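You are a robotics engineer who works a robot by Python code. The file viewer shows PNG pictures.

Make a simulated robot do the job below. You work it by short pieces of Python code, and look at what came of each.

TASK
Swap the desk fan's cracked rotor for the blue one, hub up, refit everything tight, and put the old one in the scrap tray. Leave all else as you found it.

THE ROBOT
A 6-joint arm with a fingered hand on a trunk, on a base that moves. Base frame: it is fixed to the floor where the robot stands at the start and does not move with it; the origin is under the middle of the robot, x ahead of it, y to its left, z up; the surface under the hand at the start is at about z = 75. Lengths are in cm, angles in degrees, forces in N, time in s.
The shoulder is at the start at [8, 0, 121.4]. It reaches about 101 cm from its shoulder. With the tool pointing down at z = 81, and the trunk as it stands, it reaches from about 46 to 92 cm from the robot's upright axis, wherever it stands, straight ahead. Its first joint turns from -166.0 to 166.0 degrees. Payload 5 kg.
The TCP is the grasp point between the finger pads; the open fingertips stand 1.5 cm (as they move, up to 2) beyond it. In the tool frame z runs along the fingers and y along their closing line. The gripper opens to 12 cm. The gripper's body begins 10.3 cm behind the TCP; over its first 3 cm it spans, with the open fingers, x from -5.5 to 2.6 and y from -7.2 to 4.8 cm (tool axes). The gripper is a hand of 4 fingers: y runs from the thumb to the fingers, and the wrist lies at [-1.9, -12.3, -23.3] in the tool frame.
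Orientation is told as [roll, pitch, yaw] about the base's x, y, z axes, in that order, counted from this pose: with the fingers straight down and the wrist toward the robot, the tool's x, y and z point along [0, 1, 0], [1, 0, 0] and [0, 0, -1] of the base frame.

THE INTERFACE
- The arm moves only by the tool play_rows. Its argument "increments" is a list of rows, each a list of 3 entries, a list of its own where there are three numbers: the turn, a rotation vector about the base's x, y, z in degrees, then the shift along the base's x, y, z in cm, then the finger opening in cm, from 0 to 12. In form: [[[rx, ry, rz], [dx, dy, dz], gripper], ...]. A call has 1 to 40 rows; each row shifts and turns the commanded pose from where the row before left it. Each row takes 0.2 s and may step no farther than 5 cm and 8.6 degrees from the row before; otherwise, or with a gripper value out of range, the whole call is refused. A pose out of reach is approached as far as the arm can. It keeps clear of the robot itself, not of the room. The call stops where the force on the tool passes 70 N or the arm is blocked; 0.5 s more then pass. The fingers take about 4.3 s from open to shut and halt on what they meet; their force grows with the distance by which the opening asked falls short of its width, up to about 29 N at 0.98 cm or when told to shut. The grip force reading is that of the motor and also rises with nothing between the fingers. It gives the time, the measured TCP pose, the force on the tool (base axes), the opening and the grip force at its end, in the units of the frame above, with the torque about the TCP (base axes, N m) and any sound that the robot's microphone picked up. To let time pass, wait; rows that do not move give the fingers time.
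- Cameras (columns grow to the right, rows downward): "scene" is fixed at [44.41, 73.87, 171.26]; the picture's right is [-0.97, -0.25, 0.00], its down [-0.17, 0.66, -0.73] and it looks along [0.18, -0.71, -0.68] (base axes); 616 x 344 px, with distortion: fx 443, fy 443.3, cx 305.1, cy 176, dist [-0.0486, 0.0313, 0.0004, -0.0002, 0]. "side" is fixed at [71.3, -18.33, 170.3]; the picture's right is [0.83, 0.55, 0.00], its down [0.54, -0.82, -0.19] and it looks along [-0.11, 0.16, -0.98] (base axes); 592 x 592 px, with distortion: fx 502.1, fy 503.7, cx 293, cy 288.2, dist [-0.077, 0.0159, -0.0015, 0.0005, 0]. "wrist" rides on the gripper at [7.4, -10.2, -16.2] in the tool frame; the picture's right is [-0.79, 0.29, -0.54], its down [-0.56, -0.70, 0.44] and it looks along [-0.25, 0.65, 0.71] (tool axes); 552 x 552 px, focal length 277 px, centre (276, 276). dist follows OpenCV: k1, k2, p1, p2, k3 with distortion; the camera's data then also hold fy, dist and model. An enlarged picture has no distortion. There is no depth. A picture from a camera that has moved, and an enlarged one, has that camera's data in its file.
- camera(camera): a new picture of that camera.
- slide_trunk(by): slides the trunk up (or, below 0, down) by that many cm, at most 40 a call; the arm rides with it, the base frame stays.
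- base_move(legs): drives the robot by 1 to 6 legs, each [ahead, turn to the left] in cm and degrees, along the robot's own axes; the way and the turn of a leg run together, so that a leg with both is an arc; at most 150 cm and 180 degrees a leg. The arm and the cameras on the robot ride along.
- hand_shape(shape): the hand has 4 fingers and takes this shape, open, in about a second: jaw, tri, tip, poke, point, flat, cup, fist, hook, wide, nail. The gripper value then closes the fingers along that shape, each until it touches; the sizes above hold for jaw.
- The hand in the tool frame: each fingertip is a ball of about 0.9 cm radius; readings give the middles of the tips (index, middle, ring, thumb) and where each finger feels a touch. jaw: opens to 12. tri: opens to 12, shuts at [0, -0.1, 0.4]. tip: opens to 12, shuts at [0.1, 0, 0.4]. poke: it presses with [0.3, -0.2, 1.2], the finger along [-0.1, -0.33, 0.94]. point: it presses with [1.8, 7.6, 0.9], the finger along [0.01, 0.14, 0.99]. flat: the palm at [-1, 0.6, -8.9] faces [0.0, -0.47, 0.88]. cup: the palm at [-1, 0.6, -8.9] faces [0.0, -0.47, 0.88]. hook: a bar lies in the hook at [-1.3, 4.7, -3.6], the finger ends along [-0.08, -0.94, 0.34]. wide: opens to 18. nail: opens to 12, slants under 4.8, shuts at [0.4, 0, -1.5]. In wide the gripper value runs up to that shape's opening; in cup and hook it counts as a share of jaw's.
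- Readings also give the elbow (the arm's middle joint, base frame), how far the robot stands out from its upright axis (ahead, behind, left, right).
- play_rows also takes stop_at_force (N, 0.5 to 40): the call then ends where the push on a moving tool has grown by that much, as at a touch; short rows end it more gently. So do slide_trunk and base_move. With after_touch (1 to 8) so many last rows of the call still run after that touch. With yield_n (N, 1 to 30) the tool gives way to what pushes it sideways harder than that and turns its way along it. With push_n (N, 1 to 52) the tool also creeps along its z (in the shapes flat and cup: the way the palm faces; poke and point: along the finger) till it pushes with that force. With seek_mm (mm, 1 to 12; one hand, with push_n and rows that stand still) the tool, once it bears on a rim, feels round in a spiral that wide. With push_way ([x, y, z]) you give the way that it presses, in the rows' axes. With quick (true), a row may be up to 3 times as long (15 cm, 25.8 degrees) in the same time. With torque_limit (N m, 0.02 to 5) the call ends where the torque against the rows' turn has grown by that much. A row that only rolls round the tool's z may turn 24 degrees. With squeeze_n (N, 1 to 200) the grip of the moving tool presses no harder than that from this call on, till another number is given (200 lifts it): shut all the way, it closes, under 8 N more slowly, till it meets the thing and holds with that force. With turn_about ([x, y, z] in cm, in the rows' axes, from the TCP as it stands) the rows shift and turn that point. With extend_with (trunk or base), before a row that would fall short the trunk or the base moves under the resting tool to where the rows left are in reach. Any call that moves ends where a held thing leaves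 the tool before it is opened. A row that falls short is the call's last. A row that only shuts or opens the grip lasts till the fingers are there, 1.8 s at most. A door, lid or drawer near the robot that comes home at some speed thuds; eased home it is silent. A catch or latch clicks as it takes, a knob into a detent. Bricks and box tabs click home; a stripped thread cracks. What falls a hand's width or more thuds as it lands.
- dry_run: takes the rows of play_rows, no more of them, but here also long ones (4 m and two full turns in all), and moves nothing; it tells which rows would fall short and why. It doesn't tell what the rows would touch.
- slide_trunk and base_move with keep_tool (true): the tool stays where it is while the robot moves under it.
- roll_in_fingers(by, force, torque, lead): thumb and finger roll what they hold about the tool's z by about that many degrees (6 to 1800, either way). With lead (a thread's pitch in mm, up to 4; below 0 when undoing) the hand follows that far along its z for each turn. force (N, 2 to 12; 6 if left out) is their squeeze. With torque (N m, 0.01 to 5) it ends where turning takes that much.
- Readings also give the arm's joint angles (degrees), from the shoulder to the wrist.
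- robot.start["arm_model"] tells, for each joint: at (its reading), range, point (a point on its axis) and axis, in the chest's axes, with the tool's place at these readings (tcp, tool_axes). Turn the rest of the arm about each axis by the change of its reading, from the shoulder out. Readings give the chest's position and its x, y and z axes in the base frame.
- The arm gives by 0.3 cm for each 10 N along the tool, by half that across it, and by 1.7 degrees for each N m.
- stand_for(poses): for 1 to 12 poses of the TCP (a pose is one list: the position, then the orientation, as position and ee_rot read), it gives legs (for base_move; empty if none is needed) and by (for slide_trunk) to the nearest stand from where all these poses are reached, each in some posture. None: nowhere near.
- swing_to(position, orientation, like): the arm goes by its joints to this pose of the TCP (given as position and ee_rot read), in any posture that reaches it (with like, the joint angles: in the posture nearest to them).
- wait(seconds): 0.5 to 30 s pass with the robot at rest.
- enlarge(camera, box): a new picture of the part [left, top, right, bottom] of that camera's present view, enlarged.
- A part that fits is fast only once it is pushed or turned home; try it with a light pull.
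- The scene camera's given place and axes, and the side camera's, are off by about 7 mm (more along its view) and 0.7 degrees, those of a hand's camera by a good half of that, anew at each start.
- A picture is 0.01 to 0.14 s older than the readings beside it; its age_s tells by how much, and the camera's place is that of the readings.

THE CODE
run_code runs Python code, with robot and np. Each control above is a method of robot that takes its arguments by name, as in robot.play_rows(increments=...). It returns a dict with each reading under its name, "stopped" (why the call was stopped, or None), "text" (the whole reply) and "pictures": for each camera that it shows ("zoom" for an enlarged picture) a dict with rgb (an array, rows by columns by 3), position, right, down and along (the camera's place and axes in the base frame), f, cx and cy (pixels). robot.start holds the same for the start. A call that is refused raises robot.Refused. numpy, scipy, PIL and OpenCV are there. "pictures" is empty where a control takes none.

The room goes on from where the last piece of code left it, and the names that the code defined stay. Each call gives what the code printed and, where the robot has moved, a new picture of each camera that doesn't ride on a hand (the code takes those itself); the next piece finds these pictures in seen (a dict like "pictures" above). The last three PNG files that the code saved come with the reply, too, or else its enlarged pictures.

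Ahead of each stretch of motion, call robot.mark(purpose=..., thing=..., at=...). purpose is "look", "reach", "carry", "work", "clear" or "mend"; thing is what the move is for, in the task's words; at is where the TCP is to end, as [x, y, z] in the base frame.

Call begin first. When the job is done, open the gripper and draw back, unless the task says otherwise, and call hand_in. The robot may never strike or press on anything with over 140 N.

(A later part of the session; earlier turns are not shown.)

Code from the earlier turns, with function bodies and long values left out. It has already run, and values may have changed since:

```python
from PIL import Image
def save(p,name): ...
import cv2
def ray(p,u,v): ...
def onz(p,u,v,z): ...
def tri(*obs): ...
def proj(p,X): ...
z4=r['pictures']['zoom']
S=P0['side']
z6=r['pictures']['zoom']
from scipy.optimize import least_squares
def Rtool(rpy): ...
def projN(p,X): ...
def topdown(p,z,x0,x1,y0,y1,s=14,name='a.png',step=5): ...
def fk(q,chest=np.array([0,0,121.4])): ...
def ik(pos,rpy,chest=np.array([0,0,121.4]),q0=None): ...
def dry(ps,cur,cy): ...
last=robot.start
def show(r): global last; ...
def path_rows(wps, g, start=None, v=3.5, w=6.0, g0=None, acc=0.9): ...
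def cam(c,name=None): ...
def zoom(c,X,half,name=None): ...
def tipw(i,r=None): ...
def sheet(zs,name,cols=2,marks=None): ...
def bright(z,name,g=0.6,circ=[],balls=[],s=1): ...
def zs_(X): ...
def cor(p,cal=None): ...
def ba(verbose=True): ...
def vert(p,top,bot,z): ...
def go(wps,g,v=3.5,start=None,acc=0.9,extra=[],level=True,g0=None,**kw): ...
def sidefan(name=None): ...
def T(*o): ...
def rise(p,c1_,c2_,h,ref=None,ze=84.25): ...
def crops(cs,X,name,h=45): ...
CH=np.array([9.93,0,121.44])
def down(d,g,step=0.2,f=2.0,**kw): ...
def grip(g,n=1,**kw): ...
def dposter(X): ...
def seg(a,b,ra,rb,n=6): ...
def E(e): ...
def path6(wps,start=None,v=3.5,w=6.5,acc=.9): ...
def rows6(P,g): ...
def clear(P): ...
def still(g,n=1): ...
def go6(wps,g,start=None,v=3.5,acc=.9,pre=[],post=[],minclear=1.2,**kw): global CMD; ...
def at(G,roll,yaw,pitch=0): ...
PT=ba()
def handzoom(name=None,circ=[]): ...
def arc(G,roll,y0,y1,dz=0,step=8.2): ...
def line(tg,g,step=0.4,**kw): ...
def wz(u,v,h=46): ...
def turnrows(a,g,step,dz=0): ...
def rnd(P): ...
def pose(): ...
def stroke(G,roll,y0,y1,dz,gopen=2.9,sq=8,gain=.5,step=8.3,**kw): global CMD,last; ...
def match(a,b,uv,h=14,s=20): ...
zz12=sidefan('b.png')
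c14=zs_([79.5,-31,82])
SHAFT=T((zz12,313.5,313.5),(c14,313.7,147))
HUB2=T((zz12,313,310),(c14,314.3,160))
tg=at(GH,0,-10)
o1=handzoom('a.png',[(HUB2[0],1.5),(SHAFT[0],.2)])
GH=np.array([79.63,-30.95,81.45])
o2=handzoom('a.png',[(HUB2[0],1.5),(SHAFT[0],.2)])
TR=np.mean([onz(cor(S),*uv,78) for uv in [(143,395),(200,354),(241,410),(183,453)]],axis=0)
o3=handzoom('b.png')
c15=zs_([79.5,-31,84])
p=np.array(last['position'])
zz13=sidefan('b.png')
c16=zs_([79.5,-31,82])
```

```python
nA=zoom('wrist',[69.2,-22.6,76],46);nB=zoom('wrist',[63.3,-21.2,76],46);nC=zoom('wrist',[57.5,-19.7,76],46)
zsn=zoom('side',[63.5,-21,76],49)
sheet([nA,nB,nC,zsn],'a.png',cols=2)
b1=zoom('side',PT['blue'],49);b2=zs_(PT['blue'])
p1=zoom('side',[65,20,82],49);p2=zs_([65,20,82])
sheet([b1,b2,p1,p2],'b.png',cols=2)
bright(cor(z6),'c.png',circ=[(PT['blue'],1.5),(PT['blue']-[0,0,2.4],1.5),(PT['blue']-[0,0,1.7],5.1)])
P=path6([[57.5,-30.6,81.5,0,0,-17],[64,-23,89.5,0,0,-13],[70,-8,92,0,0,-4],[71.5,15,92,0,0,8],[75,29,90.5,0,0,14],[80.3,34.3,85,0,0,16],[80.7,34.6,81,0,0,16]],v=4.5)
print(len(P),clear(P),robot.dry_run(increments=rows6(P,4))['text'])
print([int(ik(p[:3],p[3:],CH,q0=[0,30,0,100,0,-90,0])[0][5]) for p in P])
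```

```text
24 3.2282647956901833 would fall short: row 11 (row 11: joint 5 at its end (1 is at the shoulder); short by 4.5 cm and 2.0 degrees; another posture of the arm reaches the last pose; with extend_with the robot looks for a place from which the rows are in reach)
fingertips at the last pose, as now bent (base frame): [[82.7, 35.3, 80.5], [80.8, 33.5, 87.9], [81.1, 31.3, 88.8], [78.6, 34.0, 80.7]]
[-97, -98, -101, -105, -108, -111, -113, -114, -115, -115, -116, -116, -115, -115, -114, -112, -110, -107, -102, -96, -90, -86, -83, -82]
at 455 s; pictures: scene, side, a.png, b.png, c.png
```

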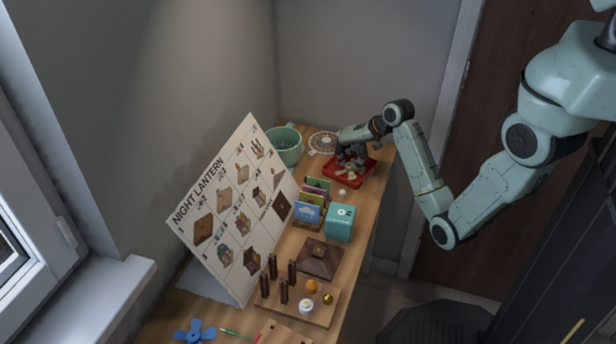

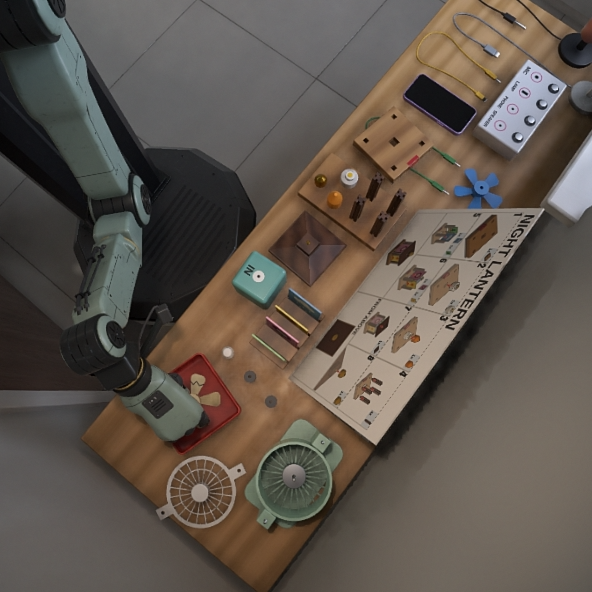

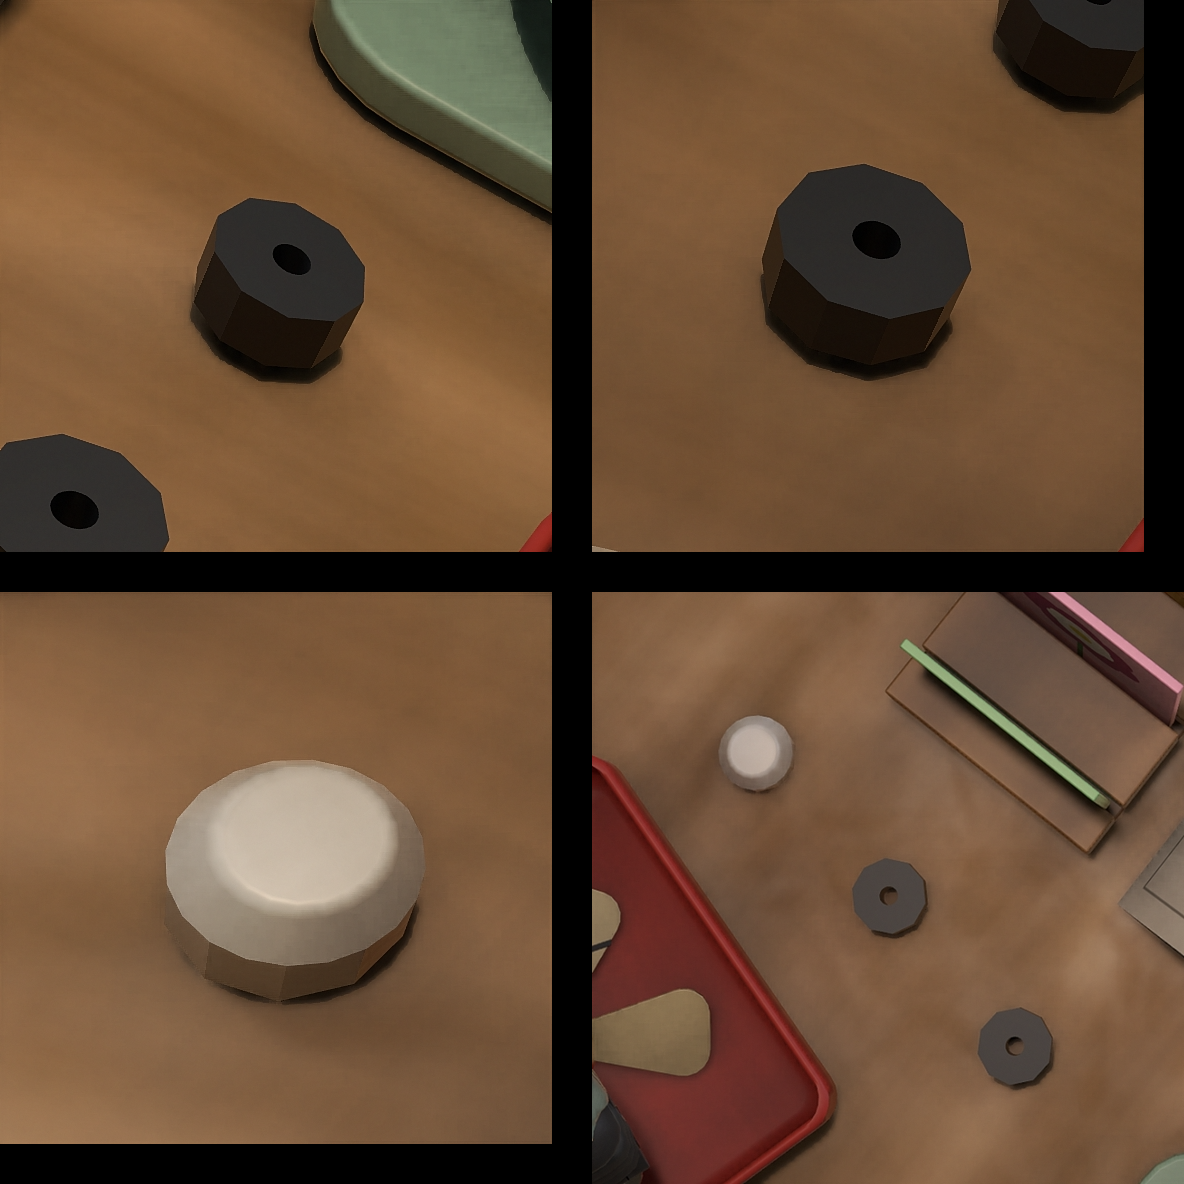

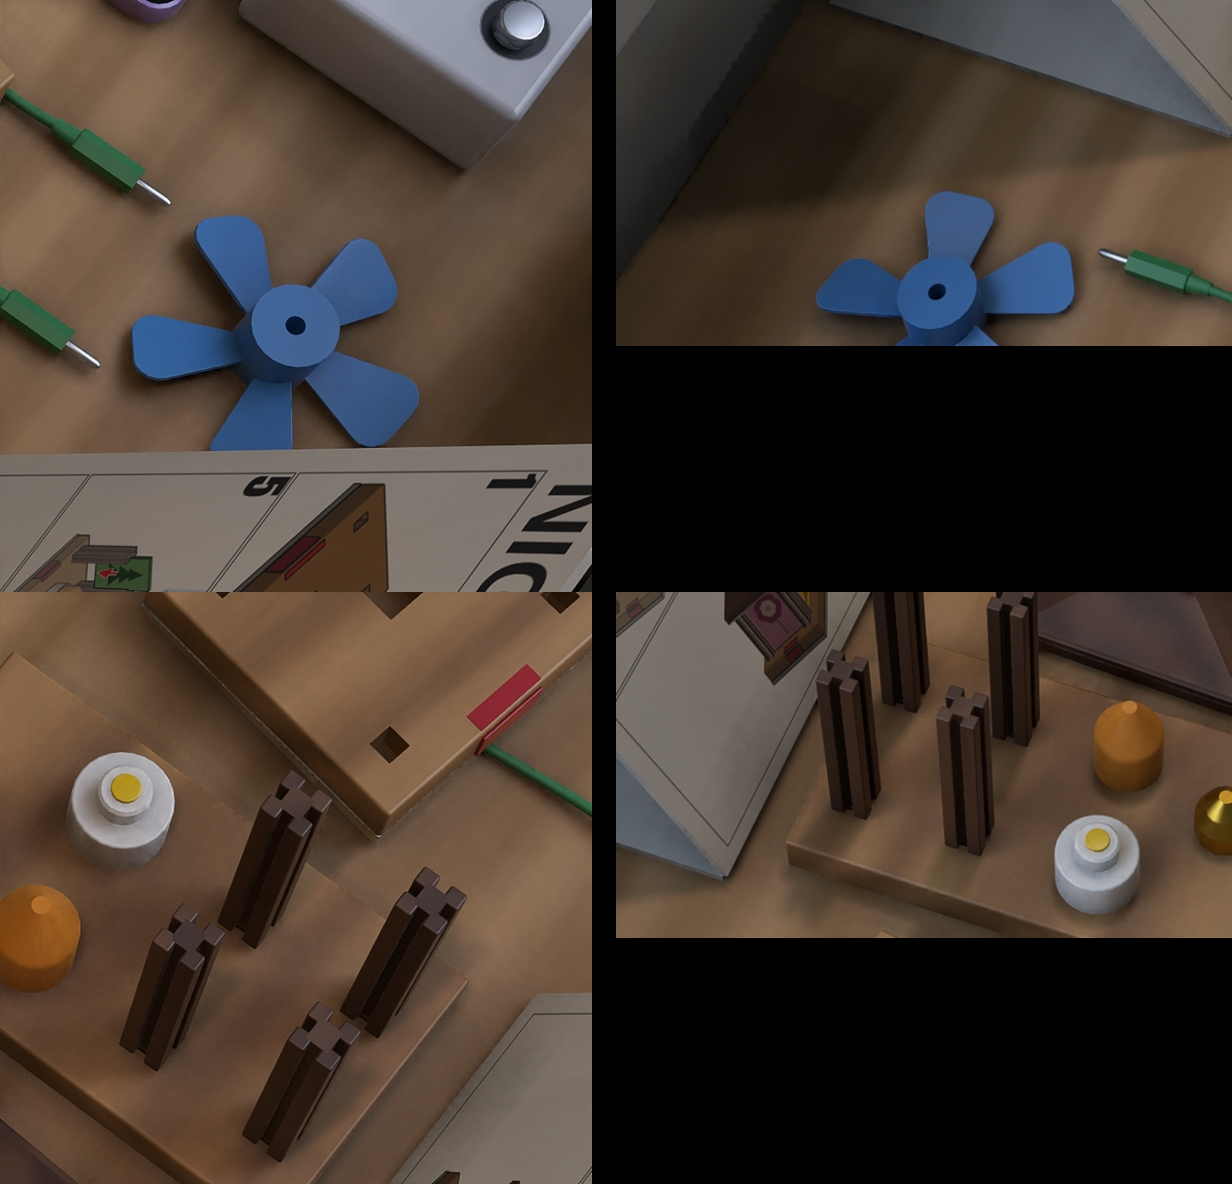

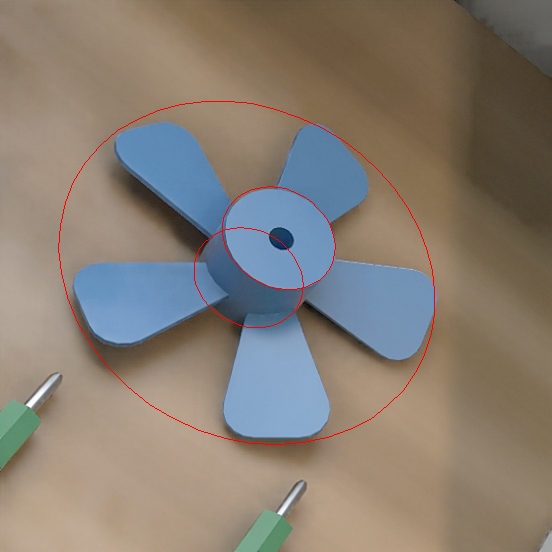

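```python
print('post',T((p1,432,900-592),(p2,843-616,670-592)),T((p1,296,803-592),(p2,962-616,706-592)))
print('plug',T((b1,98,364),(b2,1101-616,252)))
NA=T((nA,291.5,259),(zsn,1015-592,1046.5-592));NB=T((nB,876.5-592,239.5),(zsn,888.5-592,896-592));NC=T((nC,302,833-592),(zsn,754-592,751-592));print(NA,NB,NC)
wps=[[57.5,-30.6,81.5,0,0,-17],[64,-23,89.5,0,-5,-13],[70.5,-8,92,0,-8,-4],[72,15,92,0,-7,8],[75,29,90.5,0,-2,14],[80.3,34.3,85,0,0,16],[80.8,34.6,81,0,0,16]]
P=path6(wps,v=4.5);txt=robot.dry_run(increments=rows6(P,4))['text'];print(clear(P),txt)
print([int(ik(p[:3],p[3:],CH,q0=[0,30,0,100,0,-90,0])[0][5]) for p in P])
if txt.startswith('every'):
    robot.mark(purpose='clear',thing="cracked rotor",at=last['position'])
    grip(3.8)
    robot.mark(purpose='reach',thing="blue rotor",at=[80.8,34.6,77.8])
    go6(wps,3.8,v=4.5)
    b3=handzoom('a.png',[(PT['blue'],1.5)]);w11=cam('wrist','b.png')
```

```text
post (array([68.33, 20.55, 86.69]), [0.02, 0.02]) (array([63.4 , 20.94, 86.71]), [0.08, 0.08])
plug (array([75.92, 30.7 , 76.4 ]), [0.02, 0.02])
(array([ 69.07, -22.64,  76.7 ]), [0.04, 0.04]) (array([ 63.29, -21.05,  76.8 ]), [0.03, 0.03]) (array([ 57.33, -19.7 ,  77.15]), [0.02, 0.02])
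3.4099709917734717 every row is in reach
fingertips at the last pose, as now bent (base frame): [[82.8, 35.3, 80.5], [80.9, 33.5, 87.9], [81.2, 31.3, 88.8], [78.7, 34.0, 80.7]]
[-97, -98, -101, -104, -107, -108, -108, -108, -107, -107, -107, -107, -107, -107, -106, -105, -105, -103, -101, -95, -90, -86, -83, -82]
t: 456.1 | position: [57.31, -30.71, 77.97] | ee_rot: [0.1, 0.2, -17.7] | ft_force: [0.1, -0.2, -0.4] | mean force: [-0.23, -0.12, 0.58] | wrist_torque: [0.01, -0.02, 0.03] | width: 3.73 | grasp_force: 0.1 | shape: tip | fingertips: [[-0.01, 2.86, 0.52], [-1.1, -0.58, -5.65], [-3.3, -0.8, -6.63], [-0.05, -2.9, 0.38]] | joints allow a turn about the tool's z of: [80.0, -50.0] | chest position: [9.9, -0.03, 121.41]
t: 461.2 | position: [80.68, 34.58, 80.93] | ee_rot: [-0.3, 0.1, 15.8] | ft_force: [-1.0, 0.4, 0.3] | wrist_torque: [-0.01, 0.01, 0.04] | width: 3.69 | grasp_force: 0.0 | shape: tip | fingertips: [[-0.01, 2.86, 0.52], [-1.2, -0.37, -5.61], [-3.3, -0.8, -6.63], [-0.05, -2.9, 0.38]] | joints allow a turn about the tool's z of: [80.0, -90.0] | chest position: [9.91, -0.02, 121.41]
at 461 s; pictures: scene, side, a.png, b.png
```

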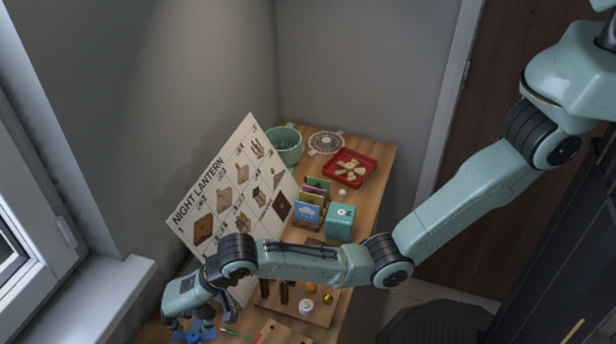

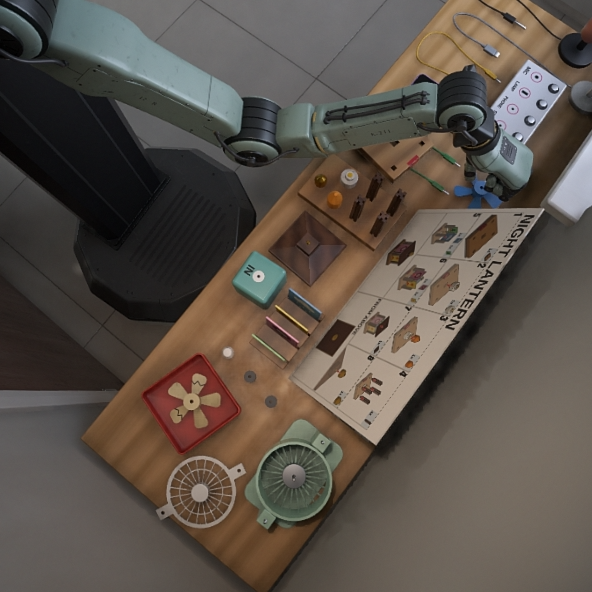

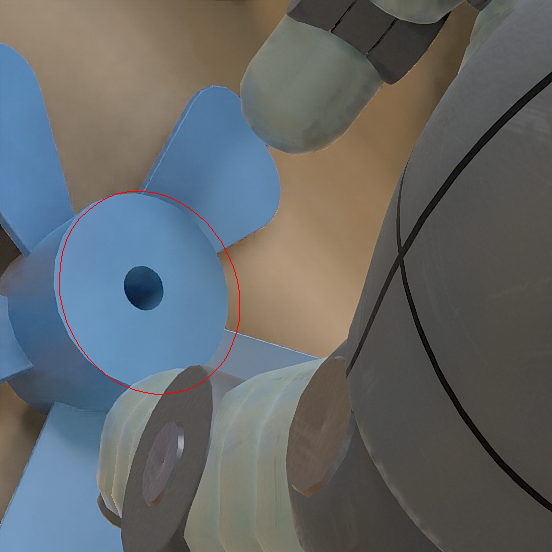

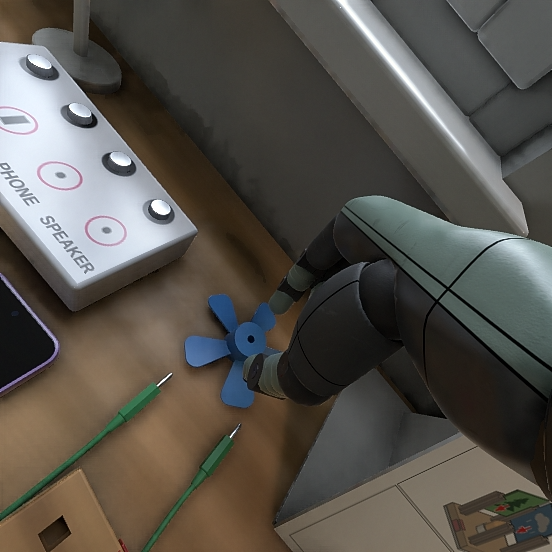

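```python
b4=wz(205,405);b5=zs_(PT['blue']);b6=zoom('side',PT['blue'],49)
bright(b4,'a.png');bright(cor(b5),'b.png',s=2,balls=[(tipw(0),.9),(tipw(3),.9)]);bright(cor(b6),'c.png',balls=[(tipw(0),.9),(tipw(3),.9)])
print(T((b3,143.5,288),(z6,281,238)),T((b3,143.5,288),(b1,295.5,325)),T((b3,143.5,288),(z4,255,274)))
for z in (78.3,78,77.7,77.4): print(onz(cor(b3),143.5,288,z))
```

```text
(array([81.07, 34.6 , 77.65]), [0.06, 0.06]) (array([80.71, 34.73, 78.16]), [0.01, 0.01]) (array([80.59, 34.73, 78.43]), [0.06, 0.06])
[80.61 34.75 78.3 ]
[80.79 34.69 78.  ]
[80.98 34.63 77.7 ]
[81.16 34.57 77.4 ]
at 461 s; pictures: a.png, b.png, c.png
```

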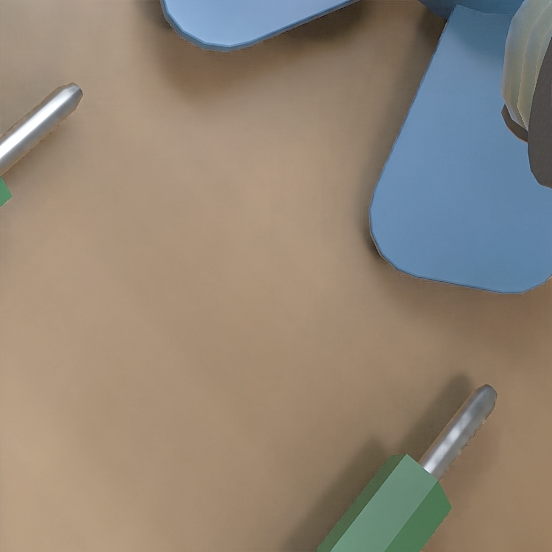

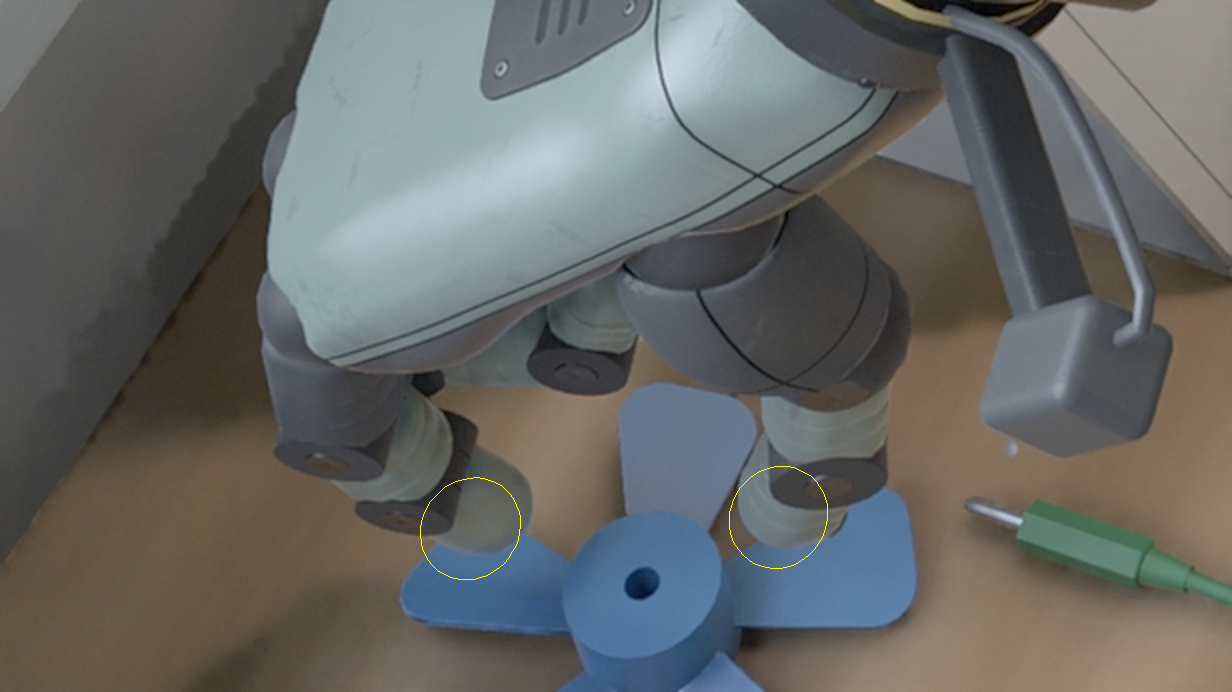

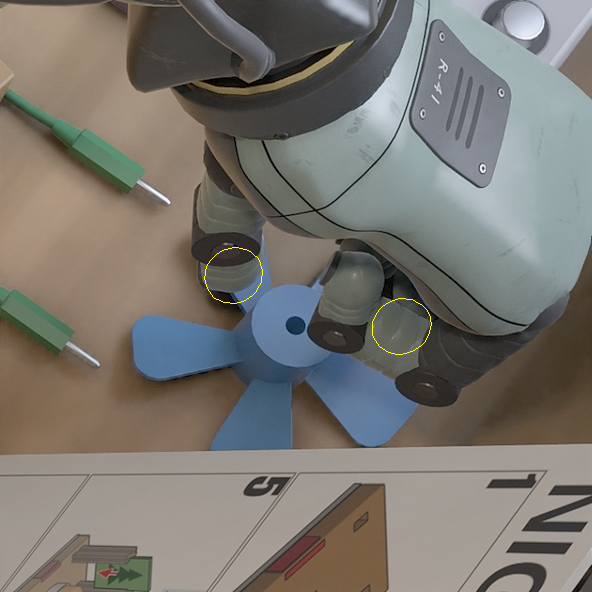

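```python
line([81.03,34.53,77.85,0,0,16],3.7,step=.45,stop_at_force=1.8)
b7=handzoom('a.png',[([81.05,34.6,77.6],1.5)]);b8=zs_(PT['blue']);bright(b8,'b.png',s=2)
```

```text
t: 463.1 | position: [81.09, 34.63, 78.02] | ee_rot: [0.1, 0.0, 15.8] | ft_force: [-1.0, 0.7, -0.2] | wrist_torque: [-0.03, -0.03, 0.02] | width: 3.59 | grasp_force: 0.2 | shape: tip | fingertips: [[0.02, 2.77, 0.53], [-1.2, -0.37, -5.61], [-3.3, -0.8, -6.63], [-0.03, -2.85, 0.21]] | joints allow a turn about the tool's z of: [80.0, -90.0] | chest position: [9.91, -0.02, 121.41]
at 463 s; pictures: scene, side, a.png, b.png
```

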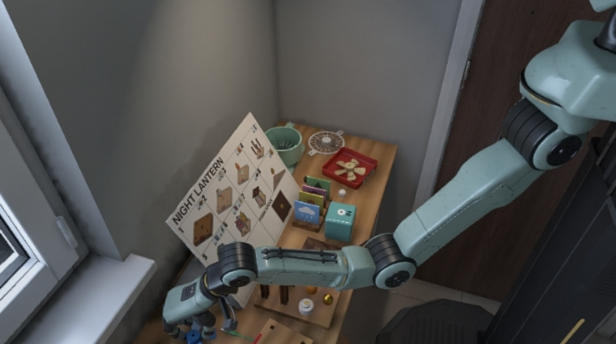

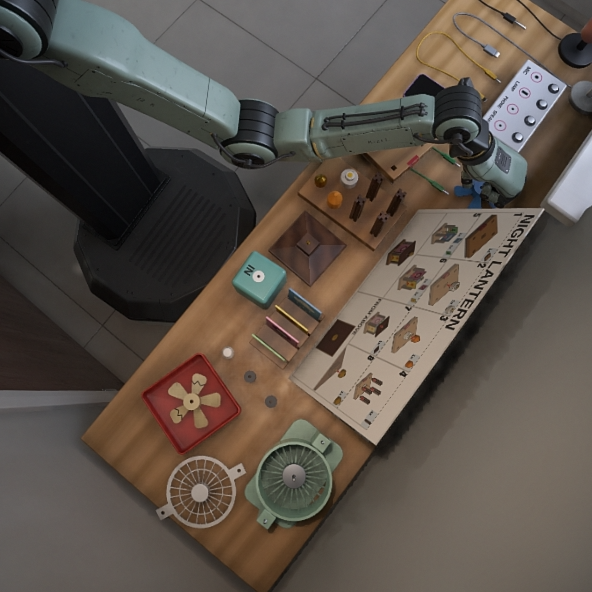

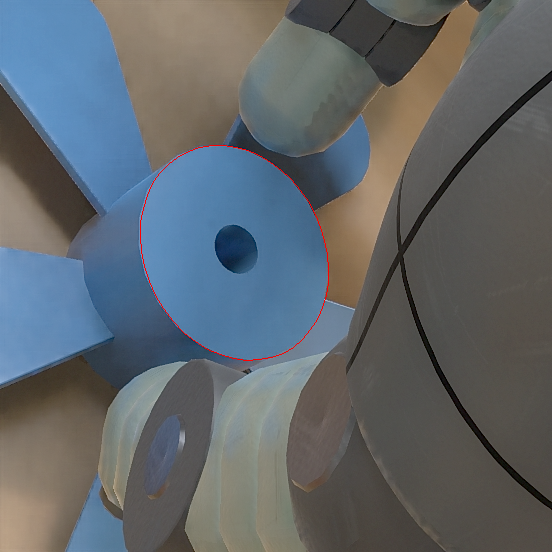

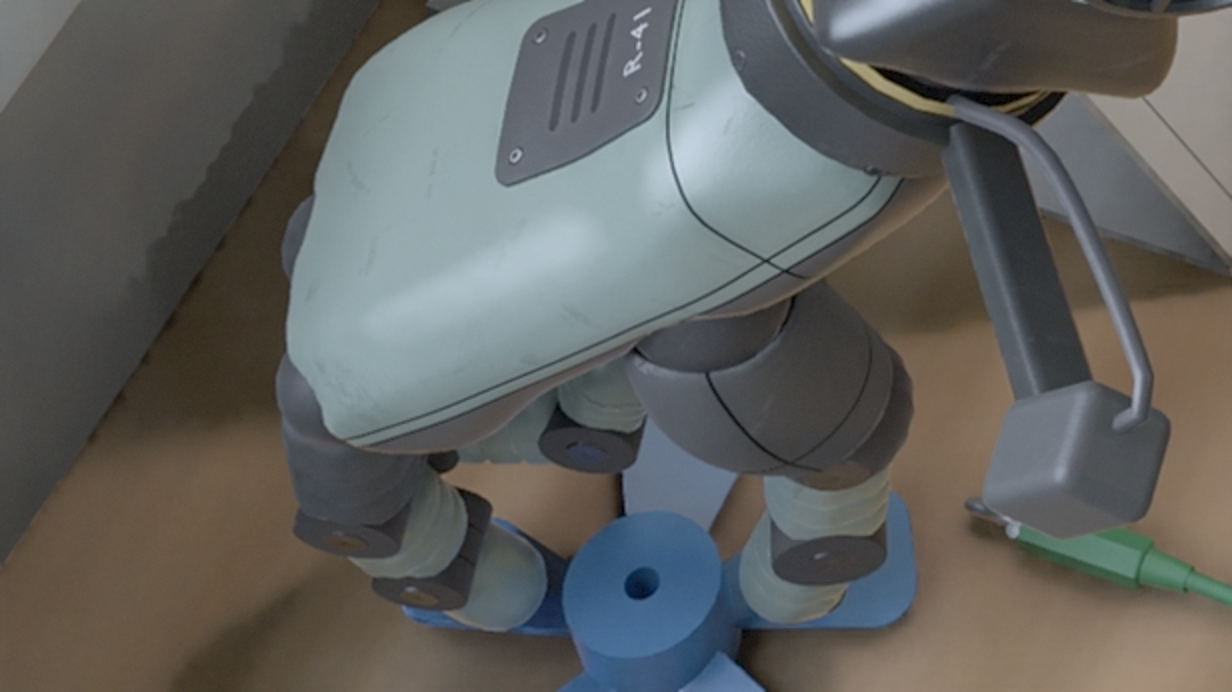

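```python
r=down(0.4,3.6,step=.2,f=1.8)
b9=handzoom()
grip(0,squeeze_n=10)
b10=handzoom();b8=zs_(PT['blue']);bright(b8,'b.png',s=2)
sheet([b9,b10,o3],'a.png',cols=3)
```

```text
t: 463.8 | position: [81.18, 34.52, 77.6] | ee_rot: [0.1, 0.0, 15.8] | ft_force: [-0.1, 0.0, 0.6] | wrist_torque: [-0.02, -0.01, 0.0] | width: 3.49 | grasp_force: 0.1 | shape: tip | fingertips: [[0.16, 2.75, 0.48], [-1.2, -0.37, -5.61], [-3.3, -0.8, -6.63], [0.03, -2.81, 0.4]] | joints allow a turn about the tool's z of: [80.0, -80.0] | chest position: [9.9, -0.02, 121.42]
t: 465.3 | position: [81.17, 34.51, 77.64] | ee_rot: [0.1, -0.1, 15.8] | ft_force: [0.0, -1.0, 1.8] | mean force: [0.35, 0.1, 1.15] | wrist_torque: [0.02, -0.01, 0.01] | width: 2.0 | grasp_force: 10.3 | shape: tip | fingertips: [[0.24, 1.86, 0.58], [-1.05, -0.48, -6.42], [-3.3, -0.76, -7.32], [0.04, -2.41, 0.3]] | touch: [[0.37, 1.4, 0.69], -, -, [-0.04, -1.52, 0.46]] | joints allow a turn about the tool's z of: [80.0, -80.0] | chest position: [9.89, -0.03, 121.42]
at 465 s; pictures: scene, side, b.png, a.png
```

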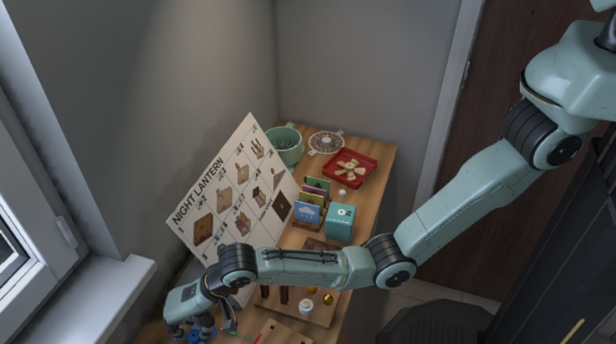

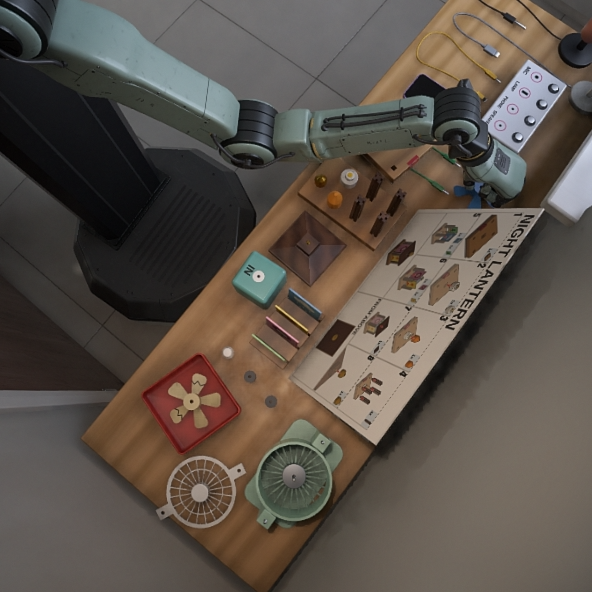

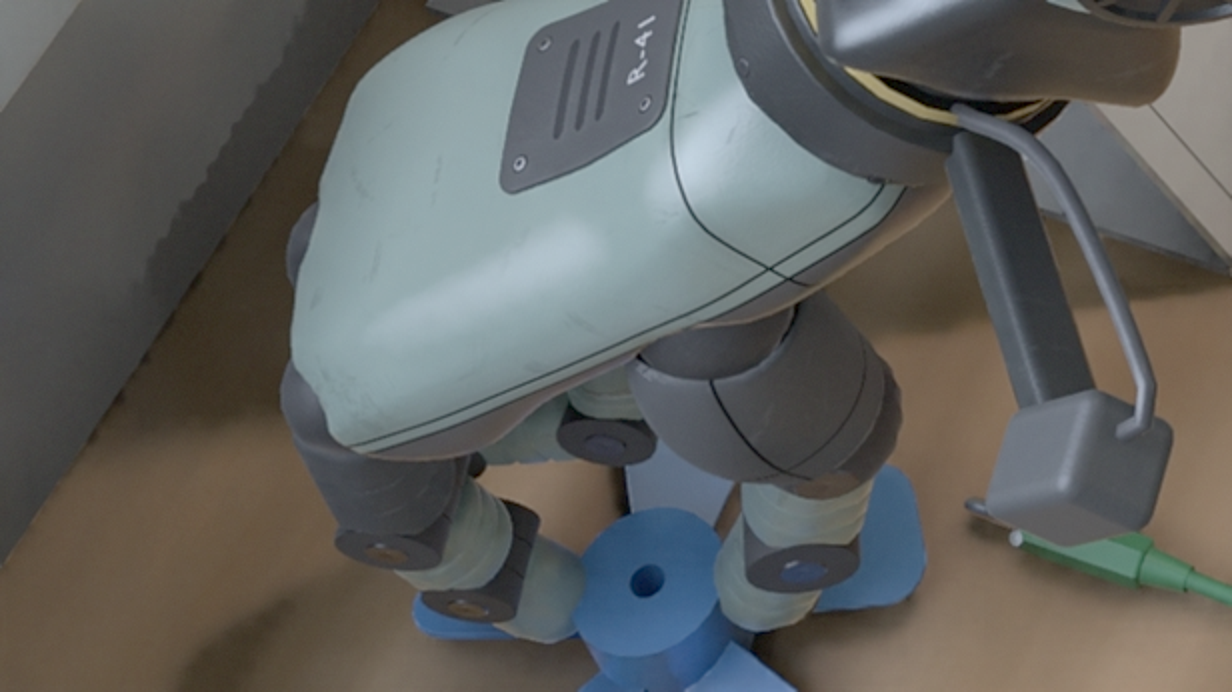

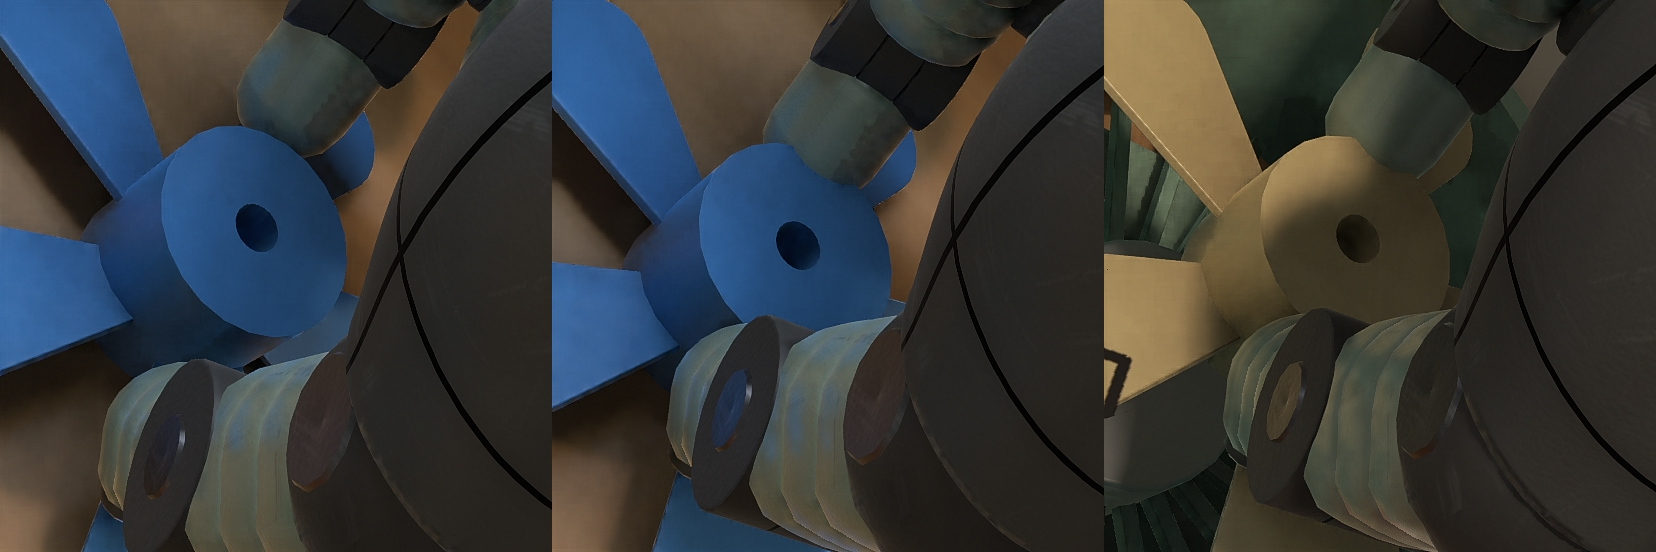

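```python
robot.mark(purpose='carry',thing="blue rotor",at=[79.6,-30.95,82.1])
p=pose()
wps=[[p[0]-.1,p[1],80,0,0,16],[78,33.5,88.5,0,-1,15],[73,26,92.8,0,-5,12],[71.5,12,93,0,-7,6],[70.3,-8,92.5,0,-7,-3],[71.5,-22,91.5,0,-3,-8],[77.5,-29.8,89.8,0,0,-10],[79.6,-30.95,88,0,0,-10],[79.6,-30.95,86.2,0,0,-10]]
P=path6(wps,v=4,acc=.6);txt=robot.dry_run(increments=rows6(P,0))['text'];print(len(P),clear(P),txt)
a=np.linspace(0,6.28,24);ring=np.c_[5.1*np.cos(a),5.1*np.sin(a),0*a+2.3]
print('rotor-poster',min(dposter(q[:3]+ring@Rtool(q[3:]).T).min() for q in P))
if txt.startswith('every'):
    go6(wps,0,v=4,acc=.6)
    b11=handzoom();c17=zs_([79.5,-31,84]);bright(c17,'b.png',s=2,g=.6);zz14=sidefan('c.png')
    sheet([b11,o3],'a.png',cols=2)
```

```text
29 2.8914895098139164 every row is in reach
fingertips at the last pose, as now bent (base frame): [[81.4, -31.0, 85.5], [78.9, -31.9, 92.5], [78.2, -34.0, 93.4], [77.3, -30.5, 85.8]]
rotor-poster 1.1462678575512288
t: 471.4 | position: [79.58, -30.86, 86.11] | ee_rot: [0.0, 0.0, -9.6] | ft_force: [0.1, -0.9, -0.1] | wrist_torque: [0.0, 0.04, 0.0] | width: 1.99 | grasp_force: 10.3 | shape: tip | fingertips: [[0.12, 1.98, 0.52], [-1.06, -0.23, -6.98], [-3.27, -0.47, -7.78], [0.18, -2.31, 0.42]] | touch: [[0.21, 1.28, 0.58], -, -, [-0.04, -1.59, 0.43]] | joints allow a turn about the tool's z of: [110.0, -80.0] | chest position: [9.91, -0.04, 121.41]
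at 471 s; pictures: scene, side, b.png, c.png, a.png
```

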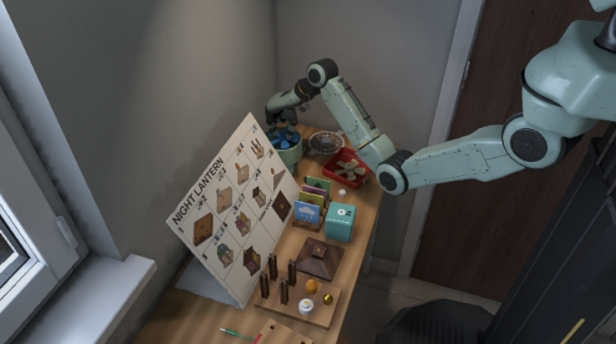

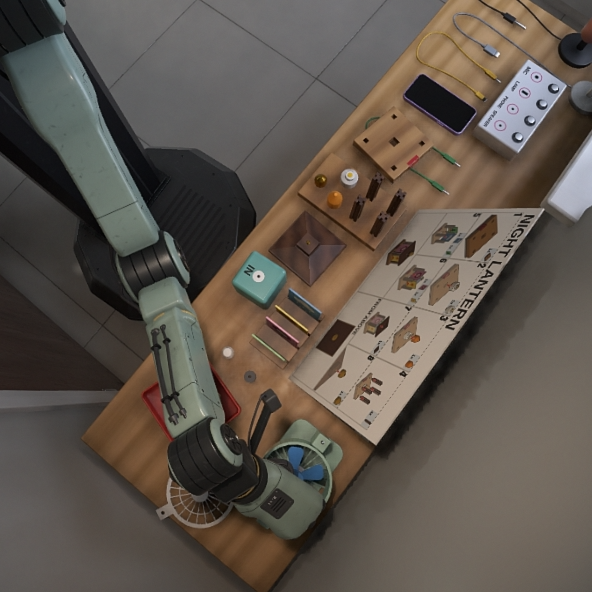

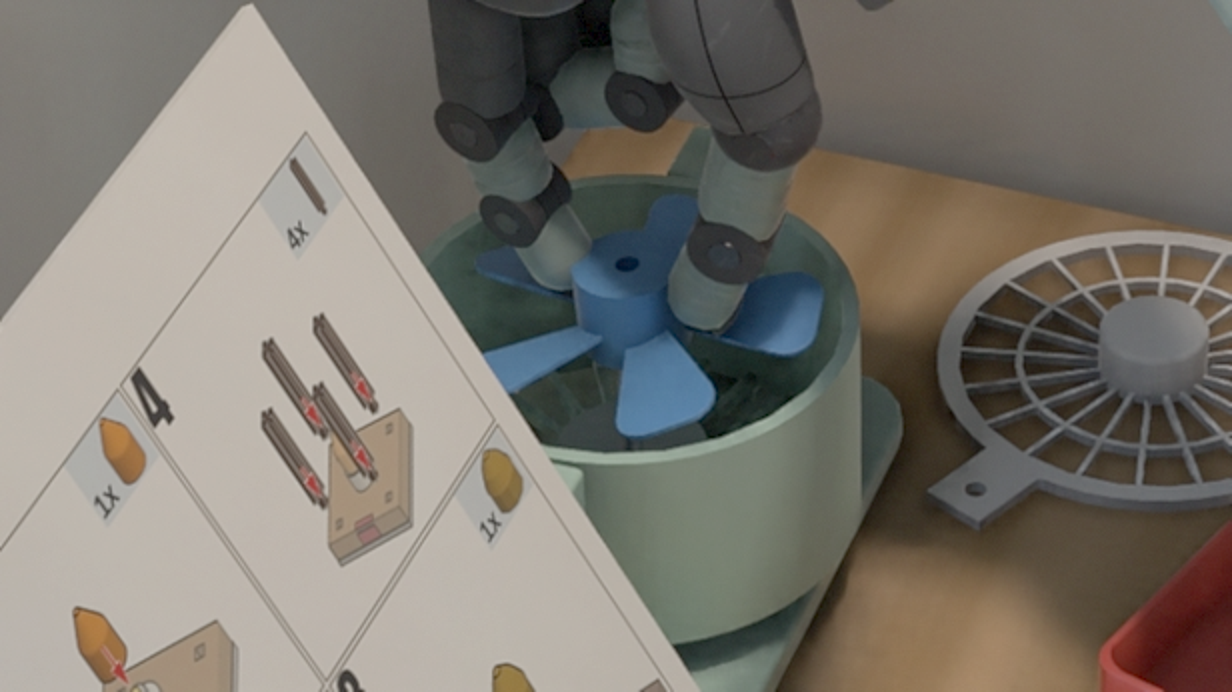

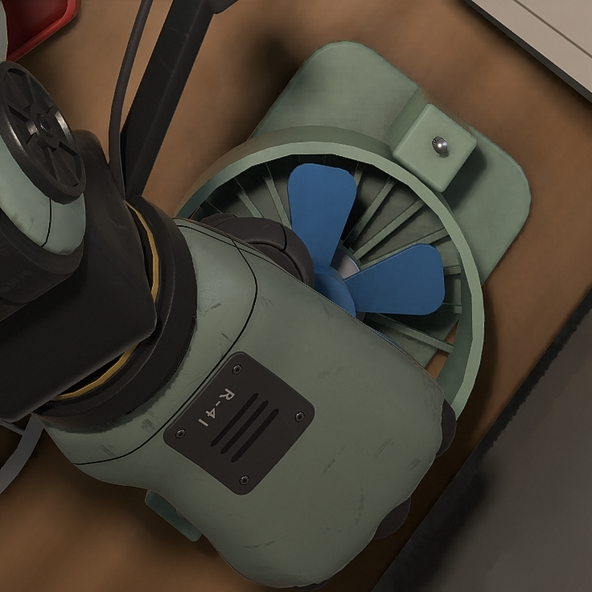

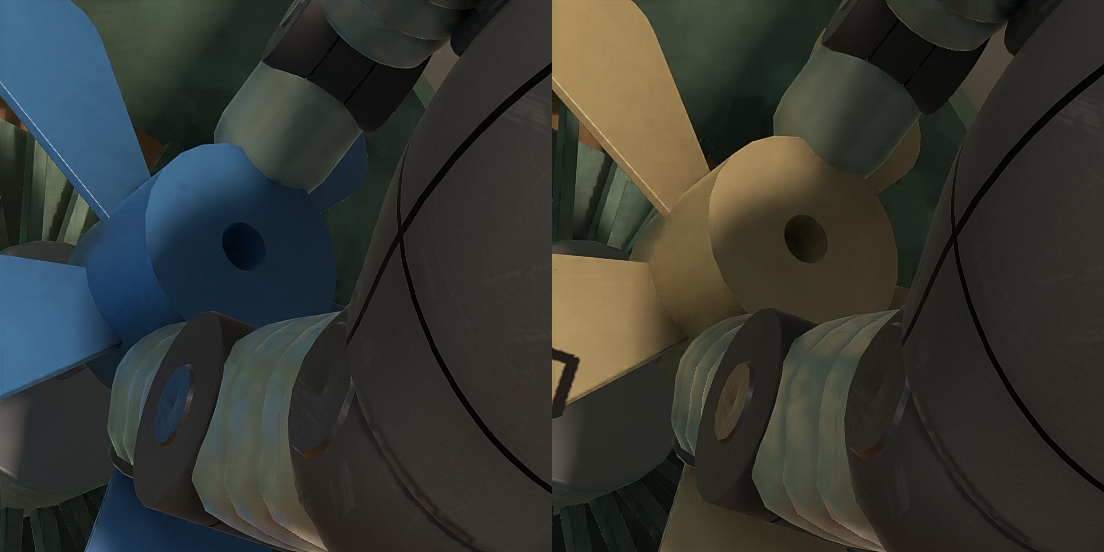

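```python
print('blue',T((b11,243.5,246),(c17,313.5,131.7)))
print('old lifted',T((o3,254,239),(c15,312.3,122.5)))
print('old seated',T((o2,253,238),(c14,314.3,160)),'shaft',T((o2,288,222),(c14,313.7,147)),T((o1,191,290),(c14,313.7,147)),SHAFT)
STN=onz(cor(zz13),441,146.5,85.24);STF=onz(cor(zz13),184.5,508,85.24);print(STN,STF)
e1=zoom('wrist',STN,46);bright(cor(e1),'a.png',circ=[(STN-[0,0,.22],.225),(STN-[0,0,1.3],.225)],s=2)
```

```text
blue (array([ 79.36, -30.36,  86.21]), [0.02, 0.02])
old lifted (array([ 79.6 , -30.99,  86.29]), [0.01, 0.01])
old seated (array([ 79.58, -30.68,  82.01]), [0.04, 0.04]) shaft (array([ 79.57, -30.71,  82.86]), [0.01, 0.01]) (array([ 79.63, -30.93,  82.66]), [0.0, 0.0]) (array([ 79.63, -30.91,  82.68]), [0.01, 0.01])
[ 80.08 -23.01  85.24] [ 79.2  -38.66  85.24]
at 471 s; pictures: a.png
```

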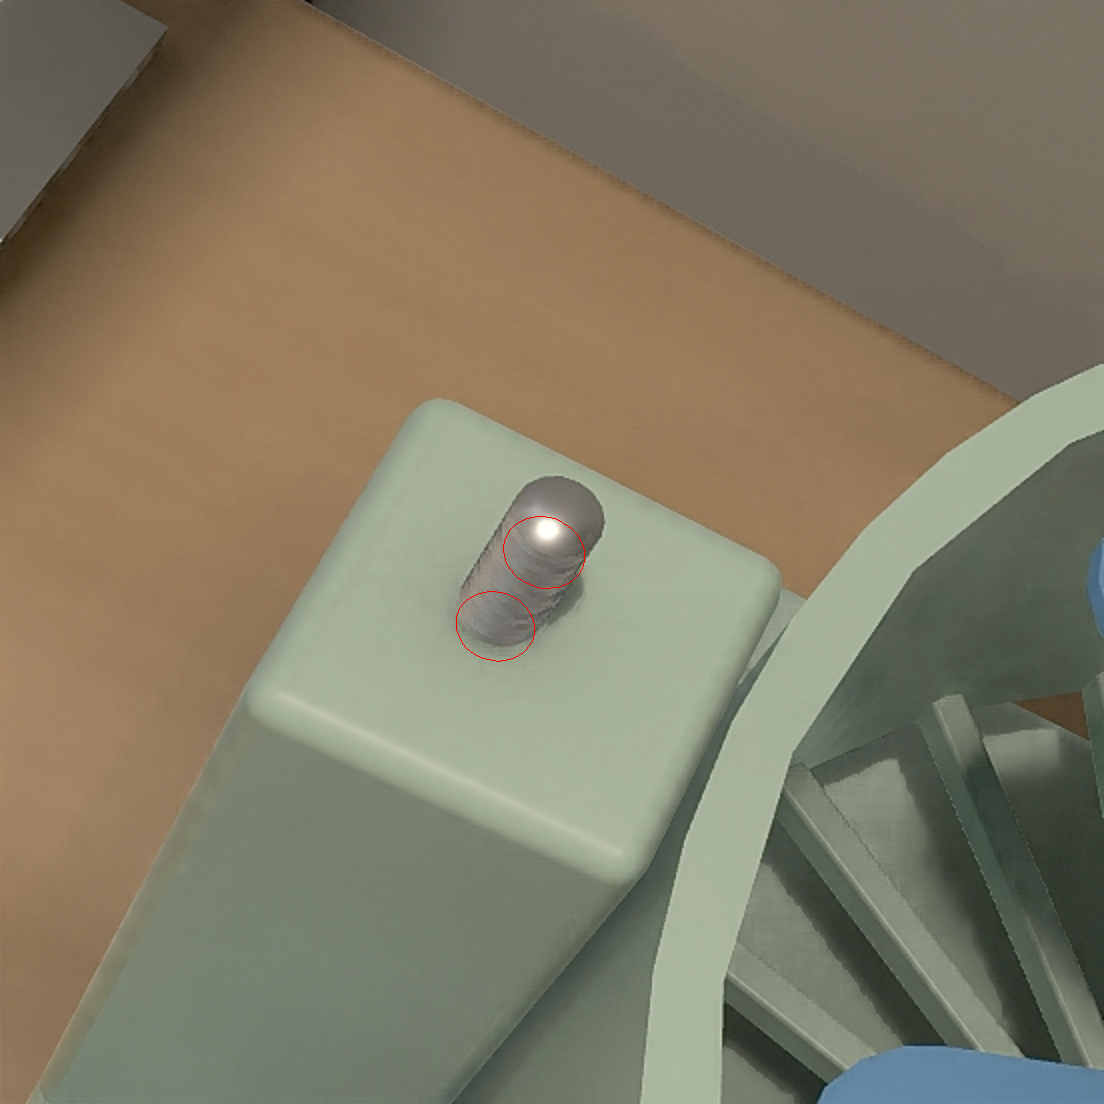

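```python
from scipy import ndimage as ni
def planeN(p,uv,z):
    p=cor(p);d=((uv[:,0]-p['cx'])/p['f'])[:,None]*p['right']+((uv[:,1]-p['cy'])/p['f'])[:,None]*p['down']+p['along']
    return p['position']+d*((z-p['position'][2])/d[:,2])[:,None]
a=zz12['rgb'].astype(float);mo=ni.gaussian_filter((a[...,0]-a[...,1])/(a.sum(-1)+10),.7)>0.012
yy,xx=np.mgrid[:592,:592];rr=np.hypot(xx-313,yy-302);mo&=rr<142;mo=ni.binary_fill_holes(ni.binary_closing(mo,iterations=3))
a=zz14['rgb'].astype(float);mb=ni.gaussian_filter((a[...,2]-a[...,0])/(a.sum(-1)+10),.7)>0.15;mb=ni.binary_opening(mb,iterations=2)
sdo=ni.distance_transform_edt(~mo)-ni.distance_transform_edt(mo)
cb=max(cv2.findContours(mb.astype(np.uint8),cv2.RETR_EXTERNAL,cv2.CHAIN_APPROX_NONE)[0],key=len)[:,0].astype(float)
sel=((cb[:,1]<222)|((cb[:,0]>325)&(cb[:,1]<245))|((cb[:,0]>375)&(cb[:,1]<320)));cb=cb[sel]
C0=np.array([79.635,-30.925,80.2])
for zb in (84.1,84.3):
    Xb=planeN(zz14,cb,zb)
    def f(x):
        X=(Xb-[x[0],x[1],zb])@E([0,0,x[2]]).as_matrix()+C0;uv=projN(cor(zz12),X)
        return ni.map_coordinates(sdo,[uv[:,1],uv[:,0]],order=1)-x[3]
    s=least_squares(f,[79.6,-30.8,0,0],loss='soft_l1',diff_step=None,x_scale=[.1,.1,1,1]);print(zb,s.x,np.std(s.fun))
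Image.fromarray((np.hstack([mo,mb])*255).astype(np.uint8)).save('a.png')
```

```text
84.1 [ 79.31 -30.52  -0.15  -1.48] 0.6670990919749761
84.3 [ 79.29 -30.5   -0.15  -1.58] 0.6308162538865033
at 471 s; pictures: a.png
```

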